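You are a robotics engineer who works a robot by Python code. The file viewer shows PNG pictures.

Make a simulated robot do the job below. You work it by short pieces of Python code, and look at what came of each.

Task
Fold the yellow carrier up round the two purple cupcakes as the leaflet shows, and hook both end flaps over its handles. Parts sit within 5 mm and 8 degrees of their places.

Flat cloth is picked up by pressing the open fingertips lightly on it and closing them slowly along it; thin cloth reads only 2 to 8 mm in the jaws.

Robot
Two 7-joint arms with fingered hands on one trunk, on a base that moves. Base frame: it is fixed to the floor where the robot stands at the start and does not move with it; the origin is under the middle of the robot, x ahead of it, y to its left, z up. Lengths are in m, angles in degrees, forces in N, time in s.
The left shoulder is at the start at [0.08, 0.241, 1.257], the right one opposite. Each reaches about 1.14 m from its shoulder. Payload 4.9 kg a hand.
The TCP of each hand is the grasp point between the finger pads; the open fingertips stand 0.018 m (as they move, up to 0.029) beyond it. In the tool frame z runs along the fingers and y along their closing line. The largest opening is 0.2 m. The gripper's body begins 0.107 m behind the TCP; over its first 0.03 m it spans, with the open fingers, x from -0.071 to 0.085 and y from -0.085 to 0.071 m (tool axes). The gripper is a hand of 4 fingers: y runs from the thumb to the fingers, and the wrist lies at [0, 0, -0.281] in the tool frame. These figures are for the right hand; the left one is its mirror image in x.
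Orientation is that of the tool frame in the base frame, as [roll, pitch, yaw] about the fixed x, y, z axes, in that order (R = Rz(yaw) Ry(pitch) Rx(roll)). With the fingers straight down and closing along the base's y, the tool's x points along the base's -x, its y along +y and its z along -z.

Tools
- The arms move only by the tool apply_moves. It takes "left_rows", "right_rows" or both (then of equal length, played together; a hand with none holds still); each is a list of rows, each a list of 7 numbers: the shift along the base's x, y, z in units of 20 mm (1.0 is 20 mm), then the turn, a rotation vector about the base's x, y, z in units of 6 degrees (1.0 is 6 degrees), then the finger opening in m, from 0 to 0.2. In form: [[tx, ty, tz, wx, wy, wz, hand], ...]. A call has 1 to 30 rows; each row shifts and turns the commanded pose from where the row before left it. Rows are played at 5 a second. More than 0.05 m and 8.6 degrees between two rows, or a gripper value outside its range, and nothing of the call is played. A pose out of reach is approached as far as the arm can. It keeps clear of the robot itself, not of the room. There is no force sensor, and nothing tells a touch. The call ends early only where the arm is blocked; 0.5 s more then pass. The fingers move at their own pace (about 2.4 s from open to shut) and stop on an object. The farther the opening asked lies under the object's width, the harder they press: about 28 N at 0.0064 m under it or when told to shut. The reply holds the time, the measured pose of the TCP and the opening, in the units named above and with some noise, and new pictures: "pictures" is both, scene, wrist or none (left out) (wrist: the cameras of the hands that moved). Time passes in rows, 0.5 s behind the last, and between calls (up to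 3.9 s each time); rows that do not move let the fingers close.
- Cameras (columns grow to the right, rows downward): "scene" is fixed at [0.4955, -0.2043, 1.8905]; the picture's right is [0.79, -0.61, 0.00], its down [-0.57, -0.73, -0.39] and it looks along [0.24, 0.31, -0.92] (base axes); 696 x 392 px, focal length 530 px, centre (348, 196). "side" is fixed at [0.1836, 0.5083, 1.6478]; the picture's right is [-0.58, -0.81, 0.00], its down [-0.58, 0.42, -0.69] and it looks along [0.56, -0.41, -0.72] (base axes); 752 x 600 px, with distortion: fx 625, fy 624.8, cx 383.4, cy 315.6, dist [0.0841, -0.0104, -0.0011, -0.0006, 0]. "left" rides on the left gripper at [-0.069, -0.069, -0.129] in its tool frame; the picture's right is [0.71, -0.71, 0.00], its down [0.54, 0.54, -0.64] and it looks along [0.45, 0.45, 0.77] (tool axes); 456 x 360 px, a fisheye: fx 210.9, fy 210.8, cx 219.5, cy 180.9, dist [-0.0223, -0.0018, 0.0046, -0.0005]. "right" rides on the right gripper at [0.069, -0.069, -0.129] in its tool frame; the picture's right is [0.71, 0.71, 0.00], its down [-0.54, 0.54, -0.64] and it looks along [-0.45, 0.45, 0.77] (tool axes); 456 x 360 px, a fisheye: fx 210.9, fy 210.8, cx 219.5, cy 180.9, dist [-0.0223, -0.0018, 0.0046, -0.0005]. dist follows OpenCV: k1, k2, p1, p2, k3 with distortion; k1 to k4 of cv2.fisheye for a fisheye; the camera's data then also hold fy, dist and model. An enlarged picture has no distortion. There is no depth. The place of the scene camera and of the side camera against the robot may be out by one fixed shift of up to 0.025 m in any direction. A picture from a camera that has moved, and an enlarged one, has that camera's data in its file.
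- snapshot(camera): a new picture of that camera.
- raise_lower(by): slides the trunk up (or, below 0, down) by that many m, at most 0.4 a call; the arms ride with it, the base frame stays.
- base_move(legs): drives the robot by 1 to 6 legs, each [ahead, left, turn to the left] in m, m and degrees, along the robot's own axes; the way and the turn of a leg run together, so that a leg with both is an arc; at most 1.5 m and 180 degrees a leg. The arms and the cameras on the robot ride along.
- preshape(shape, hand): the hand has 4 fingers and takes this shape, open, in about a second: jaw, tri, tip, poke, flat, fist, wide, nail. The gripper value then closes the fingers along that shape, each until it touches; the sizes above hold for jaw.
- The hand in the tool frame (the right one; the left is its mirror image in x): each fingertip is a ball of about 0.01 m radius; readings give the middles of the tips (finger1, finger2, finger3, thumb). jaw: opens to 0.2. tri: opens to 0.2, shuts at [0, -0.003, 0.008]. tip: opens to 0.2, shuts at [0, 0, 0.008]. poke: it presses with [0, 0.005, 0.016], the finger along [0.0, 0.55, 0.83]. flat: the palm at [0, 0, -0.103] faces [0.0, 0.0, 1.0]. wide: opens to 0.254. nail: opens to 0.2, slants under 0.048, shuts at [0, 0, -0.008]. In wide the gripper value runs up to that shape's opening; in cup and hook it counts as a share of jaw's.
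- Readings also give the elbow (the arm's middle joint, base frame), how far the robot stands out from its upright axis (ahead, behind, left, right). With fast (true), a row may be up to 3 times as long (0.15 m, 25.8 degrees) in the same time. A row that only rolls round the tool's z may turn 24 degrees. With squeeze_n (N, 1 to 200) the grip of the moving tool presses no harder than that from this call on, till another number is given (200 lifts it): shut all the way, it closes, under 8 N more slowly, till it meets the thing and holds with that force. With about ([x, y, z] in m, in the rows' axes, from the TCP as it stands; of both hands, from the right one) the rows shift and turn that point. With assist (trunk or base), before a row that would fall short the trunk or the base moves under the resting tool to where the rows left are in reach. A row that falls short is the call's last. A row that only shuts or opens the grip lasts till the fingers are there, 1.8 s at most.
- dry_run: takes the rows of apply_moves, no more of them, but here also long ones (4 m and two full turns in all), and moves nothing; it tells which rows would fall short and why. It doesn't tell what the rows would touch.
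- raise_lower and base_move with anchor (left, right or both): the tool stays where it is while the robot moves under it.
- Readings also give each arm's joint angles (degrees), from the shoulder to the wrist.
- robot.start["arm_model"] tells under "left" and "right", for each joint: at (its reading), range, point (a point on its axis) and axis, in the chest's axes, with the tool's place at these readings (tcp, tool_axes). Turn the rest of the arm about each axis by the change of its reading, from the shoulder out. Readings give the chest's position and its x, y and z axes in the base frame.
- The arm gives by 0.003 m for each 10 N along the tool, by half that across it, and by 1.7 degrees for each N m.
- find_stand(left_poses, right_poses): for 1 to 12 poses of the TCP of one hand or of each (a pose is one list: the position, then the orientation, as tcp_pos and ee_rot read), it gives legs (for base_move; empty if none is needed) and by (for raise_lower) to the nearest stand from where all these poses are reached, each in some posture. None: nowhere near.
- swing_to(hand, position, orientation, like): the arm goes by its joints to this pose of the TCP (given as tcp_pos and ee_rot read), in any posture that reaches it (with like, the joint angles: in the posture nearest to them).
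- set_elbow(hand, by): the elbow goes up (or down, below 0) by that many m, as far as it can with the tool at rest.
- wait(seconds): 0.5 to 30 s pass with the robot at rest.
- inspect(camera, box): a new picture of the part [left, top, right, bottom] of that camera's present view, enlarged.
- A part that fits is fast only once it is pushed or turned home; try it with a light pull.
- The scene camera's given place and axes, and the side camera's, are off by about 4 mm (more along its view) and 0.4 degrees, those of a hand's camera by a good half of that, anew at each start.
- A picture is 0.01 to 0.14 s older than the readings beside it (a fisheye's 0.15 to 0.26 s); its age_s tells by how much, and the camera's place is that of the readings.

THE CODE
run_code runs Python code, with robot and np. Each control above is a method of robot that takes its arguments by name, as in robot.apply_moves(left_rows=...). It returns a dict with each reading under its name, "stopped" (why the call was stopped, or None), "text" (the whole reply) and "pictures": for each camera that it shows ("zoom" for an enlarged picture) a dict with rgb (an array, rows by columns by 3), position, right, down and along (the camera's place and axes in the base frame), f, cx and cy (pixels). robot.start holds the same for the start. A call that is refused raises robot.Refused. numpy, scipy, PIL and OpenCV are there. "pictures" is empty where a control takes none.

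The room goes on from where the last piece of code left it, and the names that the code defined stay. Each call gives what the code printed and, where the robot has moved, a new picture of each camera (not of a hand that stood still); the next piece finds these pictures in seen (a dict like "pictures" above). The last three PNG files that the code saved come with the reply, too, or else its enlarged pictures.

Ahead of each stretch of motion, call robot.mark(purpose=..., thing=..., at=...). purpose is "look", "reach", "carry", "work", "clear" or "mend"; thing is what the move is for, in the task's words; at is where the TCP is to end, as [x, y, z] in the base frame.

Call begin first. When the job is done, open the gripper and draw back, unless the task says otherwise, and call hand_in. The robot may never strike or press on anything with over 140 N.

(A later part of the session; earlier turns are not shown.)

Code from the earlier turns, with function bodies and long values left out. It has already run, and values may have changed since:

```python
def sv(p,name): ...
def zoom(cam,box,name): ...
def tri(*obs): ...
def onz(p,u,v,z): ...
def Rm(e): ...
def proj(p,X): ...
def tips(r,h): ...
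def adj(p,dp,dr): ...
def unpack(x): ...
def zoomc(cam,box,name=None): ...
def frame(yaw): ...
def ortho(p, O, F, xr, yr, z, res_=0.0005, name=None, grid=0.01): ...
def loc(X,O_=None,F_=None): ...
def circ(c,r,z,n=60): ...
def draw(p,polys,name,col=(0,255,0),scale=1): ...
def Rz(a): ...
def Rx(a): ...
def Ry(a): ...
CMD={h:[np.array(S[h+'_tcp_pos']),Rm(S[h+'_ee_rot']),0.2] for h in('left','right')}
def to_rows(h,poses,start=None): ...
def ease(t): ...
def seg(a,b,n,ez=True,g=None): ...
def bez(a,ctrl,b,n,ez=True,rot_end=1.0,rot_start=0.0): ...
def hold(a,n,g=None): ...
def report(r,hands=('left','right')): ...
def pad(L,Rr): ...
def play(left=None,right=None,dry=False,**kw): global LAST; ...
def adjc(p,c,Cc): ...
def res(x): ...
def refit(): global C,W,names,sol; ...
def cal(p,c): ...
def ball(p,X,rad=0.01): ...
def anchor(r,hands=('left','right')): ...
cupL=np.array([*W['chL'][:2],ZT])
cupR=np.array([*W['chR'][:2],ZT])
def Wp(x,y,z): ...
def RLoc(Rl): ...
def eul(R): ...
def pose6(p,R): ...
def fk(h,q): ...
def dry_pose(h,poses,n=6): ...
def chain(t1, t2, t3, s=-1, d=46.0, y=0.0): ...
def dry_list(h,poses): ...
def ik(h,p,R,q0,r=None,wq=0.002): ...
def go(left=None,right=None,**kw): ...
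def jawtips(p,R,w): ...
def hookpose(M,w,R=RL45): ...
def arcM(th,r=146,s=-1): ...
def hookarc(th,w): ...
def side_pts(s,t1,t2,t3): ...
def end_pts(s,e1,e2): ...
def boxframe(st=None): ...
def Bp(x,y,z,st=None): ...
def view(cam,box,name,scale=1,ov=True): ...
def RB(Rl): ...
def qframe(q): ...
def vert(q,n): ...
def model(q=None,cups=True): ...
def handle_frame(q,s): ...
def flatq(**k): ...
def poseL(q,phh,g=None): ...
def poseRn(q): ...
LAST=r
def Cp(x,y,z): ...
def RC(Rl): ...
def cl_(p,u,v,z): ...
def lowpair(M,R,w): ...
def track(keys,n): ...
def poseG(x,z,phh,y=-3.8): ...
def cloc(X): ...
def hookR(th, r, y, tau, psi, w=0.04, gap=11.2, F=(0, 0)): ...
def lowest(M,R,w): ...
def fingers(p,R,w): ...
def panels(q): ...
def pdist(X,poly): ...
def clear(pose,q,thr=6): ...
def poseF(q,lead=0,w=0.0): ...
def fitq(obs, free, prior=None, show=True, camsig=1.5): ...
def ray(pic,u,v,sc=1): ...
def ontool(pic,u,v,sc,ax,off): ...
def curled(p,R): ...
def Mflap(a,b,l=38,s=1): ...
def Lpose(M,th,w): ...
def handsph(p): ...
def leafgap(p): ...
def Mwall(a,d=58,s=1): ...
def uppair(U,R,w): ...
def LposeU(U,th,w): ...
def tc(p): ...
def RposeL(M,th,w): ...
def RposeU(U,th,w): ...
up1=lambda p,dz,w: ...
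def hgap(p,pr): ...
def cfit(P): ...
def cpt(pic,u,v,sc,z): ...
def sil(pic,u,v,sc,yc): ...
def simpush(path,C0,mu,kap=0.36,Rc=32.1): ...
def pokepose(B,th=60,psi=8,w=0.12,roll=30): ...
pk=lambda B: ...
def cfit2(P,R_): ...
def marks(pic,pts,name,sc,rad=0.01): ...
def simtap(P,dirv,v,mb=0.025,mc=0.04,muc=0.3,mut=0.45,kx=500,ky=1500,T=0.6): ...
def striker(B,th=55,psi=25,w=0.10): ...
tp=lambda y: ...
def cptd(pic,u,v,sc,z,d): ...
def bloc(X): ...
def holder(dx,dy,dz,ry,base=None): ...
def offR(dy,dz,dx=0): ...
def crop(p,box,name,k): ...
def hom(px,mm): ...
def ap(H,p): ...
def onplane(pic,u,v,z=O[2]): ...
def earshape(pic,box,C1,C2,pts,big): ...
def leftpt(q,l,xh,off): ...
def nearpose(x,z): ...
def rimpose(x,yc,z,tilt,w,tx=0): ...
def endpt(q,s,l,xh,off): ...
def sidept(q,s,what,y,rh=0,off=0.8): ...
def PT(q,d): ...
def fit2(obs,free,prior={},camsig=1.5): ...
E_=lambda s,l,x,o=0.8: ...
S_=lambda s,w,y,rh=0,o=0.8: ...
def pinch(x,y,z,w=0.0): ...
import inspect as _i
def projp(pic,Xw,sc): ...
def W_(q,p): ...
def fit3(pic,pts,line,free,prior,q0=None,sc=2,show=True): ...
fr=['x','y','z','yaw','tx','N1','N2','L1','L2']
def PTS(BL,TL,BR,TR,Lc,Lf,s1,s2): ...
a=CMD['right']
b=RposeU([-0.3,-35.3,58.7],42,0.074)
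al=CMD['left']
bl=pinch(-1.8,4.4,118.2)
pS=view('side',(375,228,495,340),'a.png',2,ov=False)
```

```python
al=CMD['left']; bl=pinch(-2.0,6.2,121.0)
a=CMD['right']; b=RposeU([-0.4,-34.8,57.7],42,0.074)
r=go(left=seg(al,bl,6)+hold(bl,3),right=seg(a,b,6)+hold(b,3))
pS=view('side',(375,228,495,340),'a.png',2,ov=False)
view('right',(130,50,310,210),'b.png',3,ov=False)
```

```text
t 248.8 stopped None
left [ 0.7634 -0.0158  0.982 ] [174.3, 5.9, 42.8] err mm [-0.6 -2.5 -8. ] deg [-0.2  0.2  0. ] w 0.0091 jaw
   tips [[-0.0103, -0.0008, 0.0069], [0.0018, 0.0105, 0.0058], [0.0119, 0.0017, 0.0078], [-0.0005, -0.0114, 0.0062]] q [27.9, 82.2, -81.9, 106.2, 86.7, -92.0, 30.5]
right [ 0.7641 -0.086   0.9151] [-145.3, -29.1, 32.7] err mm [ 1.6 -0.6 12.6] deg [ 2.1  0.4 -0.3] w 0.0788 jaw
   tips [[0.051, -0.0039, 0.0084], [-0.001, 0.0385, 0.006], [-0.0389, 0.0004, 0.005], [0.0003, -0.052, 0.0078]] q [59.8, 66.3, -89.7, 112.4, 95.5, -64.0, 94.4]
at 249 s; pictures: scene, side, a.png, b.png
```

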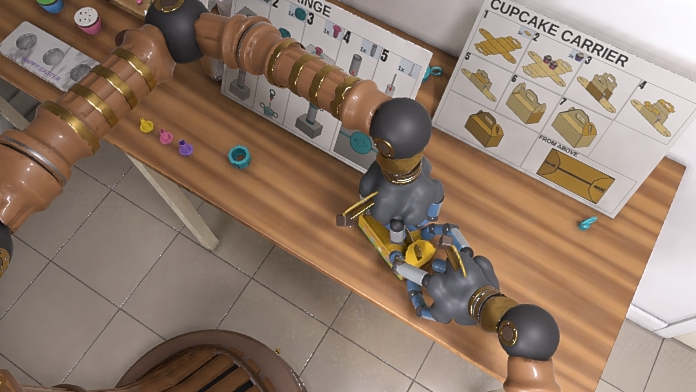

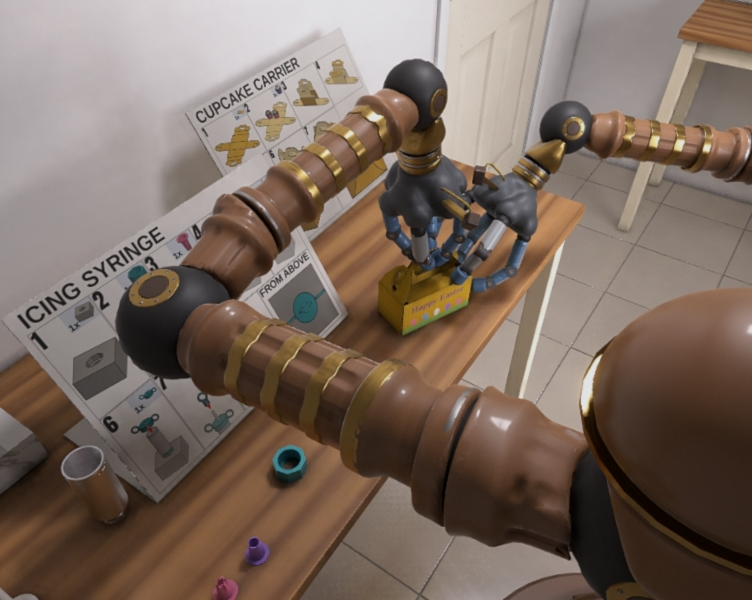

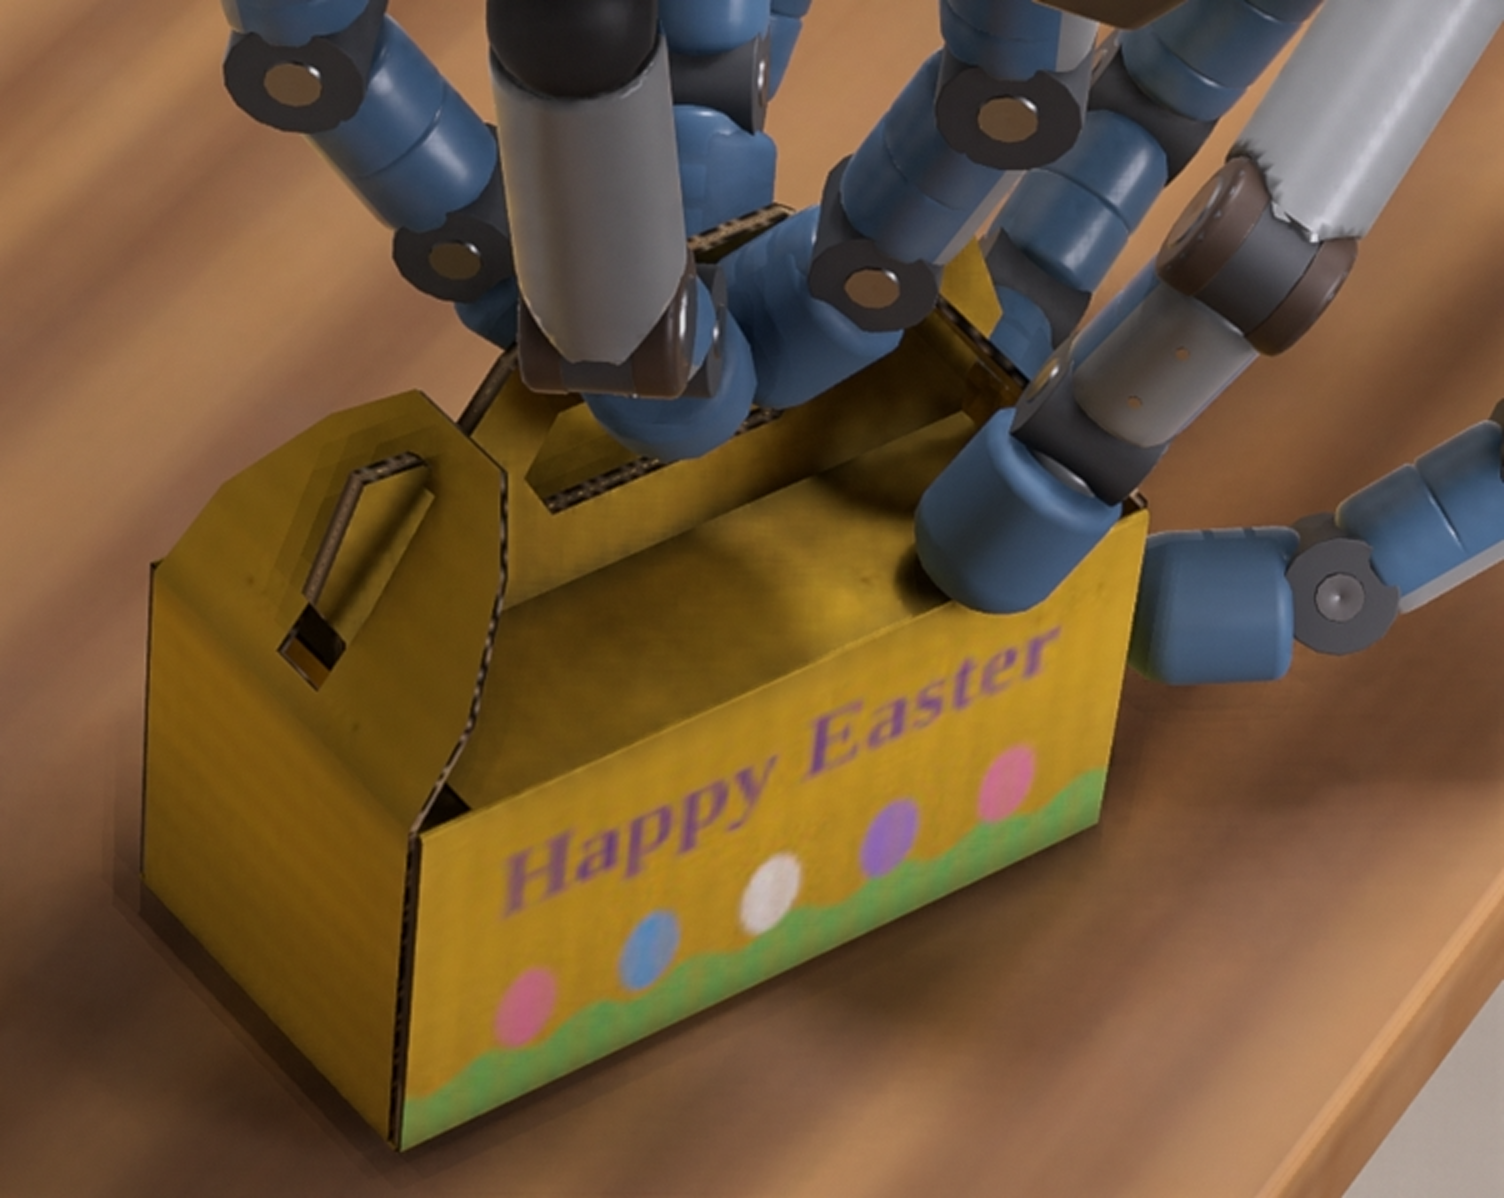

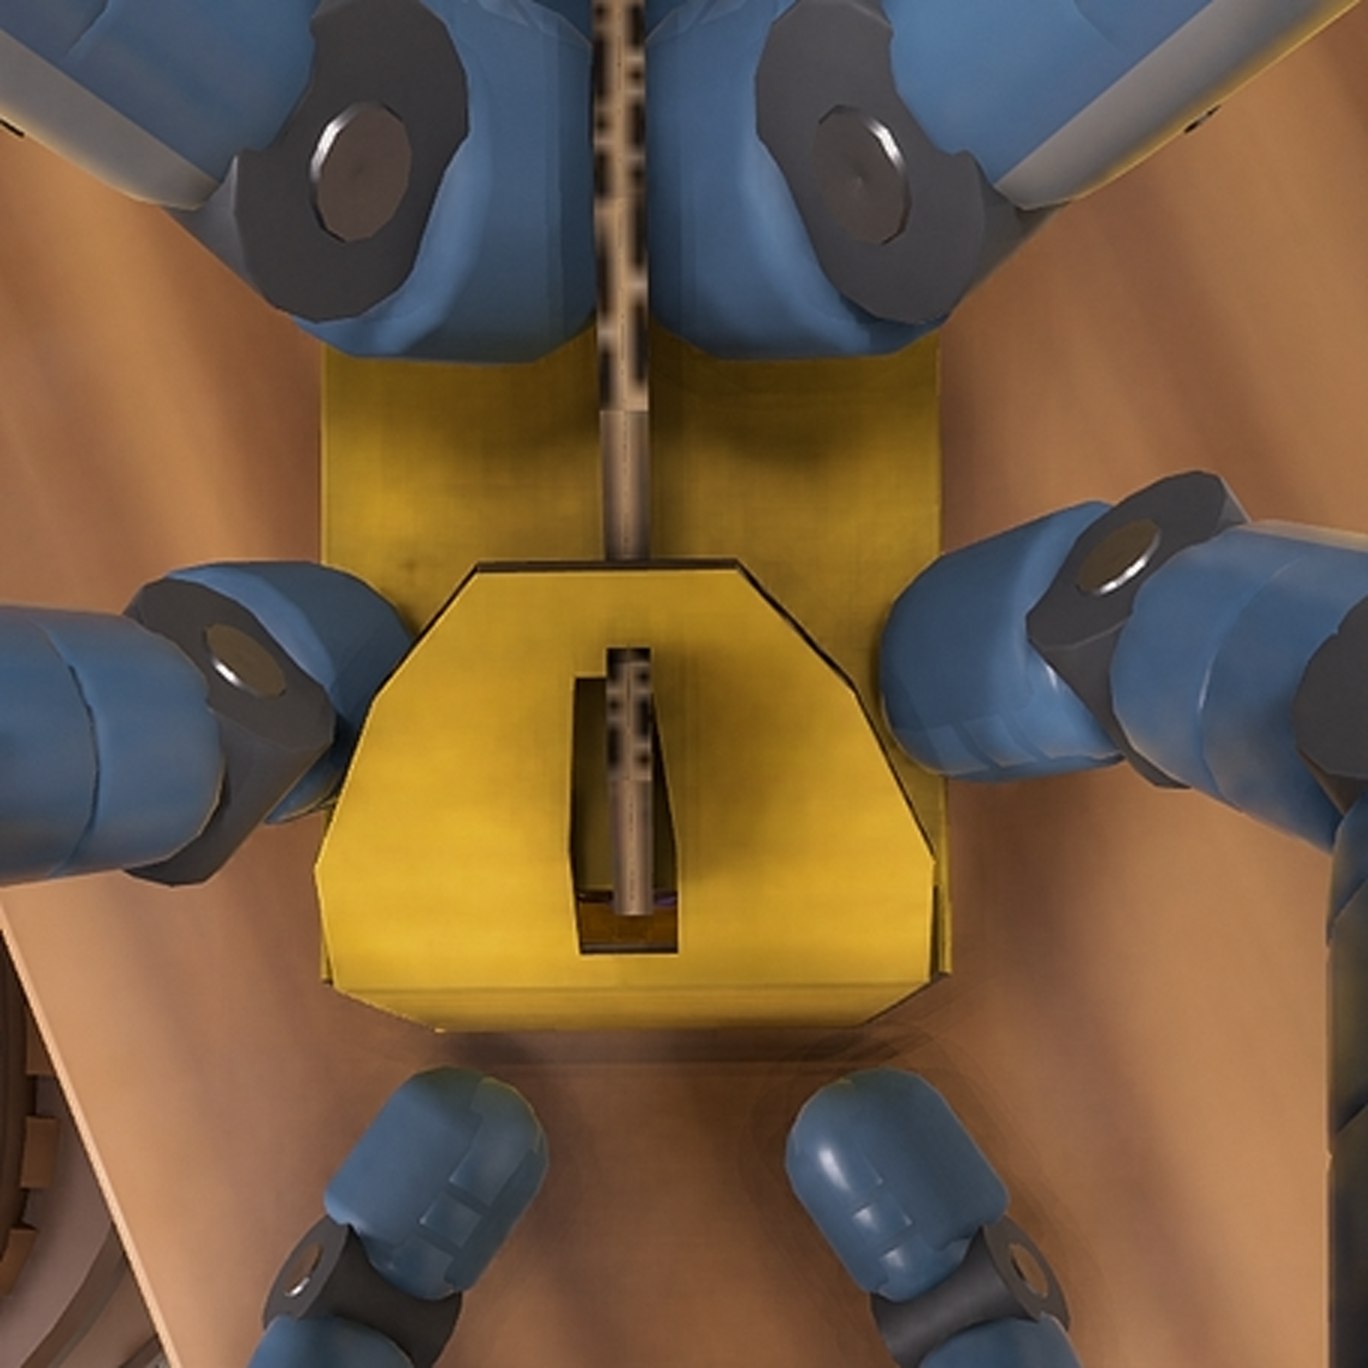

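```python
q4=fit3(pS,PTS((401,1151),(421,834),(1097,823),(1144,510),(411,836),(154,578),(318,691),(277,650)),[(505,608),(962,410)],fr,{'L2':(42,5)})
print(LAST['left_tcp_pos'],LAST['right_tcp_pos'])
print('left actual in Q frame', np.round(cloc(np.array(LAST['left_tcp_pos'])),1), 'cmd',np.round(cloc(CMD['left'][0]),1))
print('right actual in Q frame', np.round(cloc(np.array(LAST['right_tcp_pos'])),1),'cmd',np.round(cloc(CMD['right'][0]),1))
print('pinch0',np.round(cloc(pinch(-0.6,-1,108.5)[0]),1))
view('right',(195,110,245,180),'a.png',3,ov=False)
```

```text
{'x': np.float64(-34.7), 'y': np.float64(14.0), 'z': np.float64(3.2), 'yaw': np.float64(-9.8), 'tx': np.float64(2.7), 'N1': np.float64(91.8), 'N2': np.float64(90.6), 'L1': np.float64(89.3), 'L2': np.float64(35.9)} rms 1.17
   crease [ 1.1  0.  64.2] dip 2.4 left end lift 6.5 res [ 0.1  1.9 -0.4  0.4  0.5  0.4  0.8 -1.   0.3 -0.3 -2.1 -1.5 -1.2 -1.9  2.1  1.7 -0.2  0.2 -0.5 -1.2]
[0.7634, -0.0158, 0.982] [0.7641, -0.086, 0.9151]
left actual in Q frame [ -2.5   4.8 120.9] cmd [ -2.    7.3 128.9]
right actual in Q frame [  1.3 -65.3  54. ] cmd [ -0.4 -64.9  41.4]
pinch0 [ -0.6   0.1 116.4]
at 249 s; pictures: a.png
```

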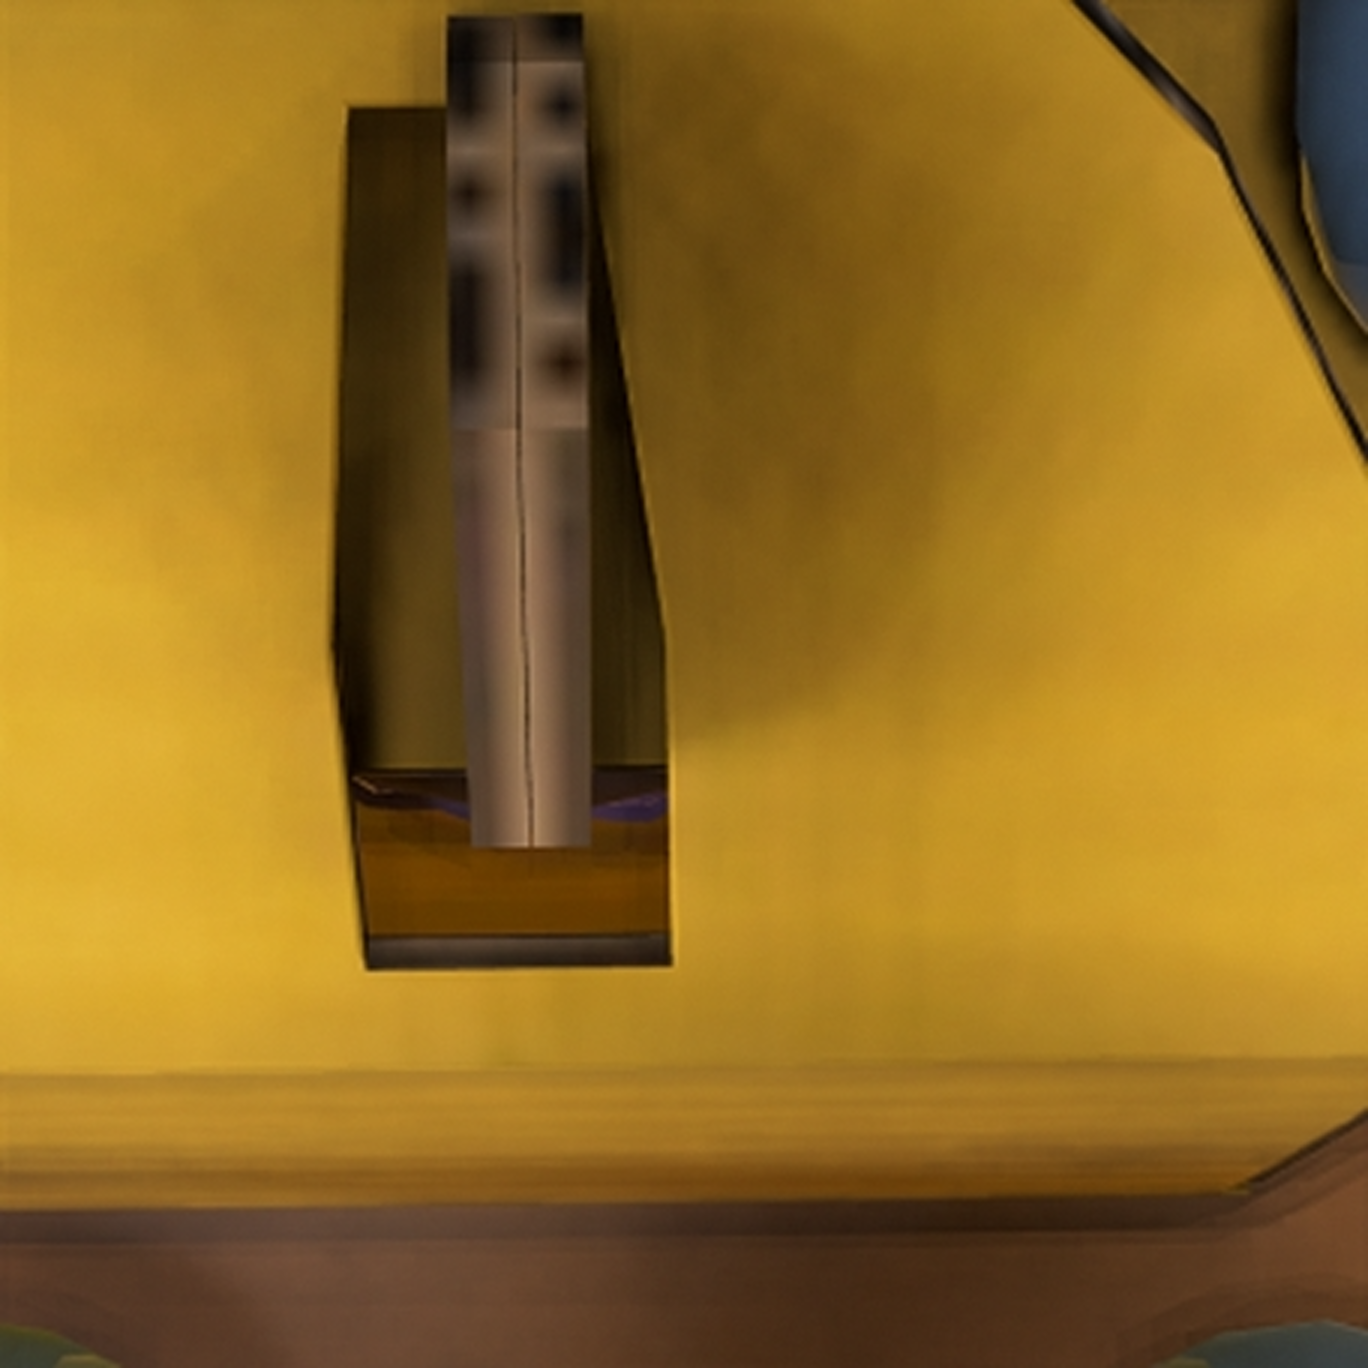

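```python
import dis
dis.dis(model)
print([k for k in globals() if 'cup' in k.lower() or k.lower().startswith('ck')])
pR=view('right',(205,135,233,165),'a.png',3,ov=False)
from PIL import Image
im=np.array(Image.open('a.png')).astype(float)
Image.fromarray(np.clip(255*(im/160)**0.6,0,255).astype('uint8')).save('b.png')
print(pR['position'],pR['f'],np.round(cloc(np.array(pR['position'])),1))
```

```text
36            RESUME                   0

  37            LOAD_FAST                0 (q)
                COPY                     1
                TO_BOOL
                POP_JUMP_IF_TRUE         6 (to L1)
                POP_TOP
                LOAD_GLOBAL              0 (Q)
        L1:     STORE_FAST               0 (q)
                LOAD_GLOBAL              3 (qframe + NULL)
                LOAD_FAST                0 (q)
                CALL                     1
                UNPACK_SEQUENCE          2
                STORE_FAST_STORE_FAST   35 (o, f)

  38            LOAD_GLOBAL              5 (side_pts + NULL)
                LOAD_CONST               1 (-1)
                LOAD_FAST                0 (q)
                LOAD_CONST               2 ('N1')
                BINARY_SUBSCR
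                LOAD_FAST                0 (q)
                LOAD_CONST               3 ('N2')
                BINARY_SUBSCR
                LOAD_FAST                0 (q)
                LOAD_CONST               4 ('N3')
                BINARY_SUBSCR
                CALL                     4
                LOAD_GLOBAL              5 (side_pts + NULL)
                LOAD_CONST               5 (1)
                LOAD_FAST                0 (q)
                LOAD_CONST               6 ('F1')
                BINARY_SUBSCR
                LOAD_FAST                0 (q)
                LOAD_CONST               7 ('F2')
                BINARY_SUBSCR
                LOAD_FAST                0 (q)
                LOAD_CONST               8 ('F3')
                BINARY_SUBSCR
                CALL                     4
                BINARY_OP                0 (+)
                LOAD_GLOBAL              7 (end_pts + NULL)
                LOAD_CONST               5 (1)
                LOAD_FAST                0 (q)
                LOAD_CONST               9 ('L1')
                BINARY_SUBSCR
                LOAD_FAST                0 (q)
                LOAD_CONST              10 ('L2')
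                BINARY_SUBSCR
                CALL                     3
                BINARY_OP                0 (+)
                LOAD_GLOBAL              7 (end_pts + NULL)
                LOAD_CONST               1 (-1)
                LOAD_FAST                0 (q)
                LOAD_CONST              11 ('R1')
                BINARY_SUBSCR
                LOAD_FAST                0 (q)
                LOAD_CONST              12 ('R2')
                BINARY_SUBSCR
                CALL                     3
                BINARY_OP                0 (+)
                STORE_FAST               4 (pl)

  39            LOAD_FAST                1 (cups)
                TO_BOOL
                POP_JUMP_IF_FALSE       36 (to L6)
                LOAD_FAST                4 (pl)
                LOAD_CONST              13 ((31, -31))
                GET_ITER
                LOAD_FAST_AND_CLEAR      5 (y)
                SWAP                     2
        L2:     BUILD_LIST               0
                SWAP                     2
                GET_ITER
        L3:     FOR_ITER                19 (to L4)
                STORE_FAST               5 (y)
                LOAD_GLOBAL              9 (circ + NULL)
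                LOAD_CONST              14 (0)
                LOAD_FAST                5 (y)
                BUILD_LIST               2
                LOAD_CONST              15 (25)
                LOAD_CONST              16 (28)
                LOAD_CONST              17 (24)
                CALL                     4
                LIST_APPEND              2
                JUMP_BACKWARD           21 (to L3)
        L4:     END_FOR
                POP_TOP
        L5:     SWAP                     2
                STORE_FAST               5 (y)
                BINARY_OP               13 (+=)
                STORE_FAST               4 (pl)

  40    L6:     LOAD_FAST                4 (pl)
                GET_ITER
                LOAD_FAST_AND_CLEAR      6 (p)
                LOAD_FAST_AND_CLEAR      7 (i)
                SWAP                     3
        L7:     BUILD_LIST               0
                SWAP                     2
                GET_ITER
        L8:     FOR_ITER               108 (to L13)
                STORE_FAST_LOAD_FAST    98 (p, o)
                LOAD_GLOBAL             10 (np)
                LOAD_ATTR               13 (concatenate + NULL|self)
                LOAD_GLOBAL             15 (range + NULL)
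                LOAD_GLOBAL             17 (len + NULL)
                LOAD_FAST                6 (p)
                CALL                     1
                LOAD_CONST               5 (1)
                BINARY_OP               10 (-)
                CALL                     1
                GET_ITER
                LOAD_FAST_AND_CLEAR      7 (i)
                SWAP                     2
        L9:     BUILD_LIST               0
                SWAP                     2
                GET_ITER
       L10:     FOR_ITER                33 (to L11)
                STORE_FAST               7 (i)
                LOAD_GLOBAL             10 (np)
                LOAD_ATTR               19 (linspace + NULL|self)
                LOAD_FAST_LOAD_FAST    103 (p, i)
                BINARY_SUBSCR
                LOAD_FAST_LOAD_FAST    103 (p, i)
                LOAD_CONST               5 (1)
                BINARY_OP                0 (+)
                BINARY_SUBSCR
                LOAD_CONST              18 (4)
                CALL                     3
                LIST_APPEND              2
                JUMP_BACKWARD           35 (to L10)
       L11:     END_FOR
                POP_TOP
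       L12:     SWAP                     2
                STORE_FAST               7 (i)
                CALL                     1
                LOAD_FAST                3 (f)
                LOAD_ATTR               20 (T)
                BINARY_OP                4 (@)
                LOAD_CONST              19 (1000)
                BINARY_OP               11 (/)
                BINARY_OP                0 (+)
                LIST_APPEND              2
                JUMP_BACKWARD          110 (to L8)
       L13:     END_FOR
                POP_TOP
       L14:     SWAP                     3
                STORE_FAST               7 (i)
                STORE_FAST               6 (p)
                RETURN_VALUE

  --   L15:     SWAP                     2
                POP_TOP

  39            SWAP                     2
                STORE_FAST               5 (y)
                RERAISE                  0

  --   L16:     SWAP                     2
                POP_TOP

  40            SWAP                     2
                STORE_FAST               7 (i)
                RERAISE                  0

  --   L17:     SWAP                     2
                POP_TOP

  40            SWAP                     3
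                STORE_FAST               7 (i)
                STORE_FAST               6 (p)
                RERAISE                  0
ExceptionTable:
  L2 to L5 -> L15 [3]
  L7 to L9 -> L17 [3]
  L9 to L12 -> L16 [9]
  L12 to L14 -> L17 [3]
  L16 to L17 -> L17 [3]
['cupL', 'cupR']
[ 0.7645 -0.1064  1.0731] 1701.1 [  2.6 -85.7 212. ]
at 249 s; pictures: a.png, b.png
```

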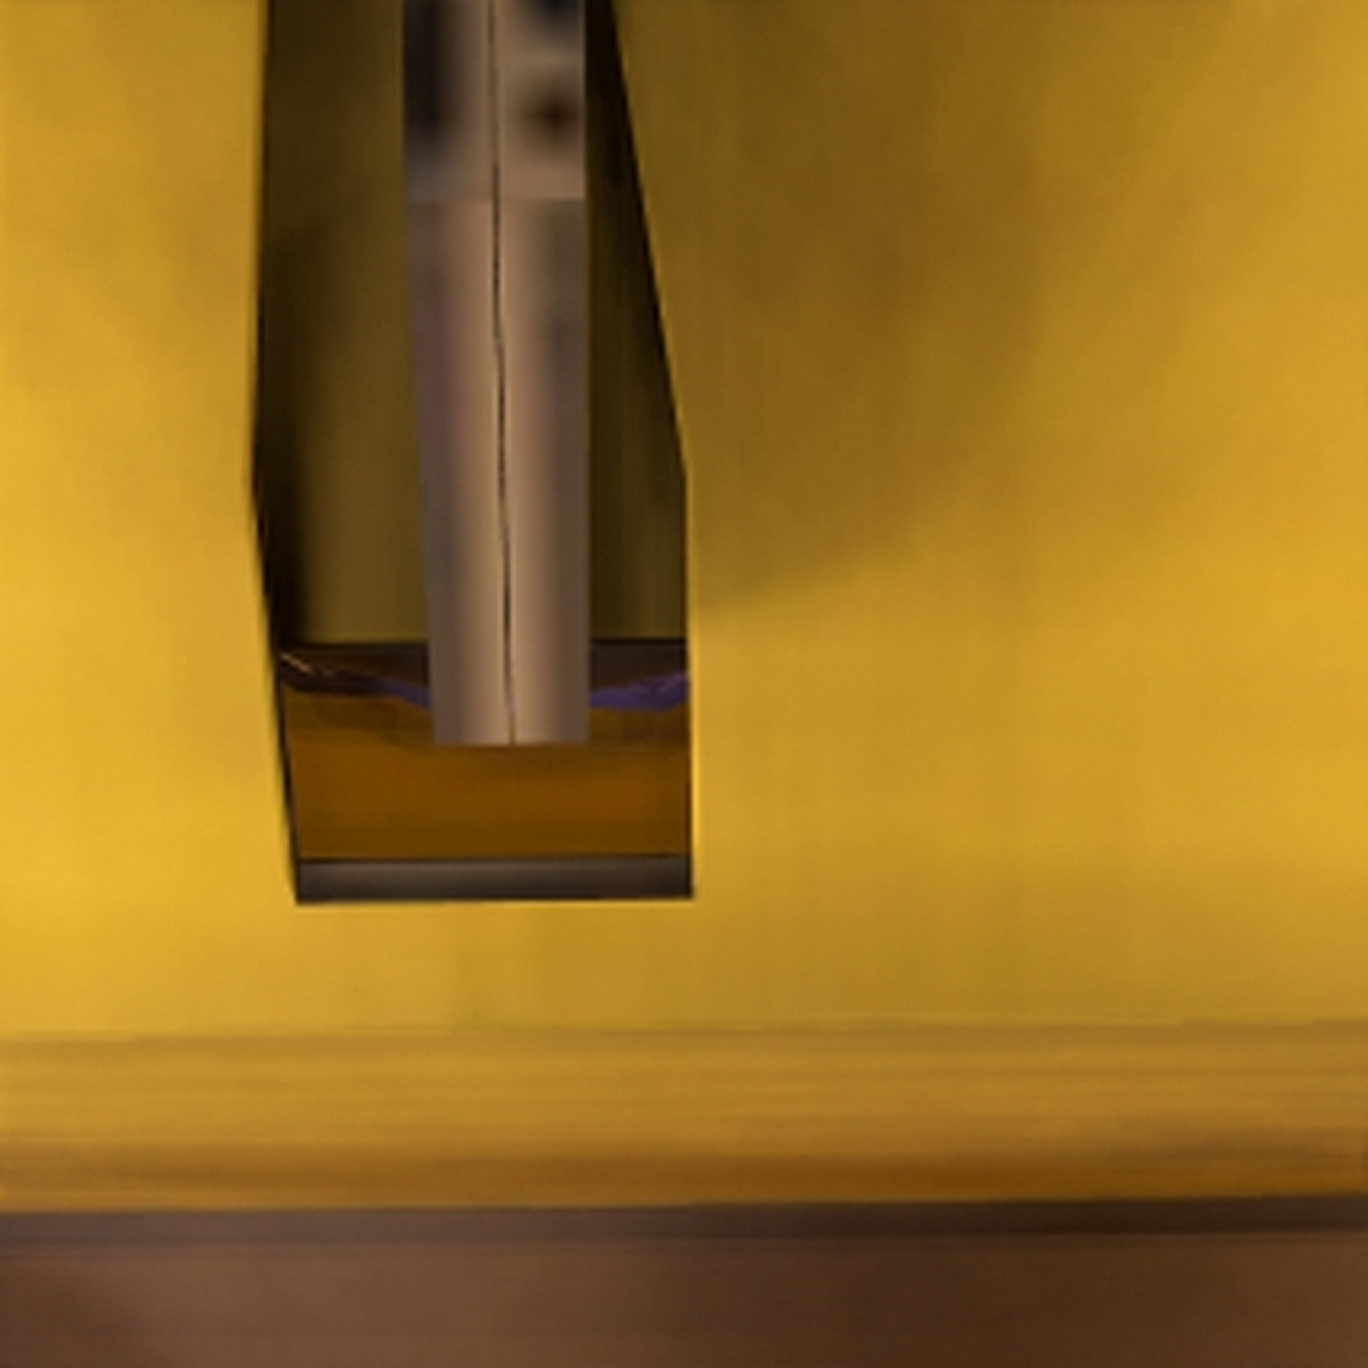

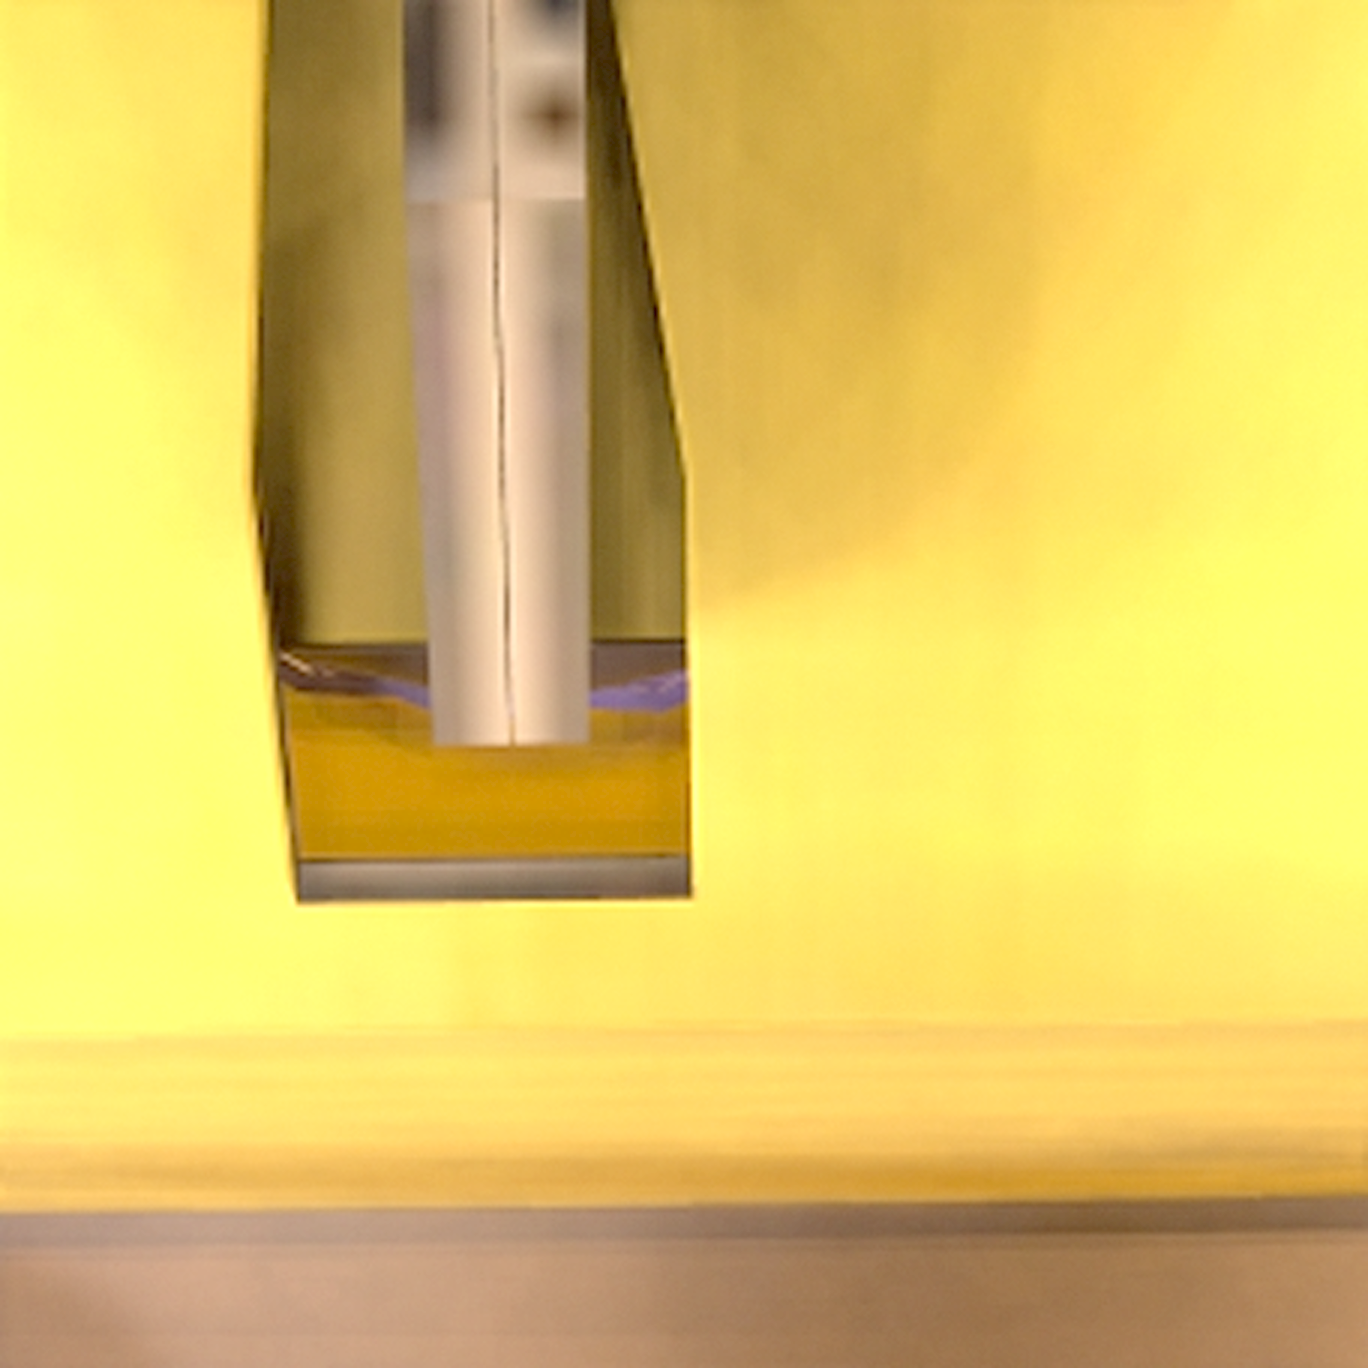

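```python
for nm,u,v,z in [('wall foot',510,1206,-1.5),('rim',510,713,28.4),('roof end',500,641,66.9),('crease',510,1030,66.5),('slot bottom',495,902,71.5)]:
    print(nm,np.round(cpt(pR,u,v,3,z),1))
print(cupL,cupR)
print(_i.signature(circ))
for c in [end_pts(1,90,38.5),side_pts(-1,90,90,90)]:
    for p in c: print(np.round(p,1).tolist())
```

```text
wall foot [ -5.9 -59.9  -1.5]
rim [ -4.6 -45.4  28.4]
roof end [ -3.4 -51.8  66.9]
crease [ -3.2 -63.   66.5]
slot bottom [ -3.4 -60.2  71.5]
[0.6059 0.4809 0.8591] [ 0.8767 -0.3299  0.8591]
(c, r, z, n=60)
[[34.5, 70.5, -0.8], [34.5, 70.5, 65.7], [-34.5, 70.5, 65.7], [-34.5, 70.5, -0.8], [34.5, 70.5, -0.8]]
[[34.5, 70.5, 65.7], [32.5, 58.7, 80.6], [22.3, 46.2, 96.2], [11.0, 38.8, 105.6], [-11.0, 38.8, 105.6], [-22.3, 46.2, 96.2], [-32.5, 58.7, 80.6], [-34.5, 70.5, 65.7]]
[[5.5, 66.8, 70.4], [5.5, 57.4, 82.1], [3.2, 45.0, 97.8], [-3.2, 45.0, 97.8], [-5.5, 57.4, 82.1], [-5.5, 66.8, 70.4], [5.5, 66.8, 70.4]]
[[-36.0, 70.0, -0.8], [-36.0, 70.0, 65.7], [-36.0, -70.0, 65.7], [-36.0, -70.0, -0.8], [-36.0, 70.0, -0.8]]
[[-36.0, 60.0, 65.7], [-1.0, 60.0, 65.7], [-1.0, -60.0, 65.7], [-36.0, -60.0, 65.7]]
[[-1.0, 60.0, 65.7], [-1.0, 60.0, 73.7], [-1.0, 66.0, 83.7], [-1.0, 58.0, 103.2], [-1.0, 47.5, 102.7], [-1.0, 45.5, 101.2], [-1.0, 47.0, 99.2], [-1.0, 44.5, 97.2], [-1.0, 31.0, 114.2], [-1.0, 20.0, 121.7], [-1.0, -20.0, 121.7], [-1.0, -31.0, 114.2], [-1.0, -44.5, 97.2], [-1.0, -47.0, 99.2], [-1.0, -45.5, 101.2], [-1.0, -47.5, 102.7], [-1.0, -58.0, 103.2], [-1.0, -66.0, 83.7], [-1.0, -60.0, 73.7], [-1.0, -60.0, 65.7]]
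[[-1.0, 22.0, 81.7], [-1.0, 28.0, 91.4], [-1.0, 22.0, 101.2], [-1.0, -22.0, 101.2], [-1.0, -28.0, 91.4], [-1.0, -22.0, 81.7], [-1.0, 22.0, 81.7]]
at 249 s; pictures: none, as the robot has not moved
```

```python
al=CMD['left']; bl=pinch(-2.5,9.0,112.4)
a=CMD['right']; b=RposeU([-1.0,-33.0,82.0],42,0.074)
robot.mark(purpose="clear",thing="yellow carrier: set it down flat and lift the fingers off its rims",at=[float(v) for v in b[0]])
L=seg(al,bl,8)+hold(bl,5)
Rr=hold(a,1)+seg(a,b,11)+hold(b,1)
r=go(left=L,right=Rr)
pS=view('side',(375,228,495,340),'a.png',2,ov=False)
view('right',(130,50,310,210),'b.png',3,ov=False)
```

```text
t 251.7 stopped None
left [ 0.7641 -0.011   0.9784] [174.2, 5.8, 42.9] err mm [ 0.4 -0.5 -3. ] deg [-0.2  0.   0.1] w 0.0092 jaw
   tips [[-0.0103, -0.0008, 0.0069], [0.0018, 0.0105, 0.0058], [0.0119, 0.0017, 0.0078], [-0.0005, -0.0114, 0.0062]] q [28.6, 81.9, -82.0, 106.8, 86.3, -91.9, 30.4]
right [ 0.7614 -0.0814  0.9285] [-147.6, -28.3, 34.2] err mm [-0.5  2.2  1.7] deg [-0.  -0.1  0.1] w 0.0701 jaw
   tips [[0.0438, -0.0004, 0.0081], [0.0006, 0.0426, 0.0079], [-0.042, -0.0005, 0.0082], [0.0005, -0.0458, 0.0079]] q [58.6, 68.1, -88.6, 113.7, 94.5, -65.3, 97.3]
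at 252 s; pictures: scene, right, left, side, a.png, b.png
```

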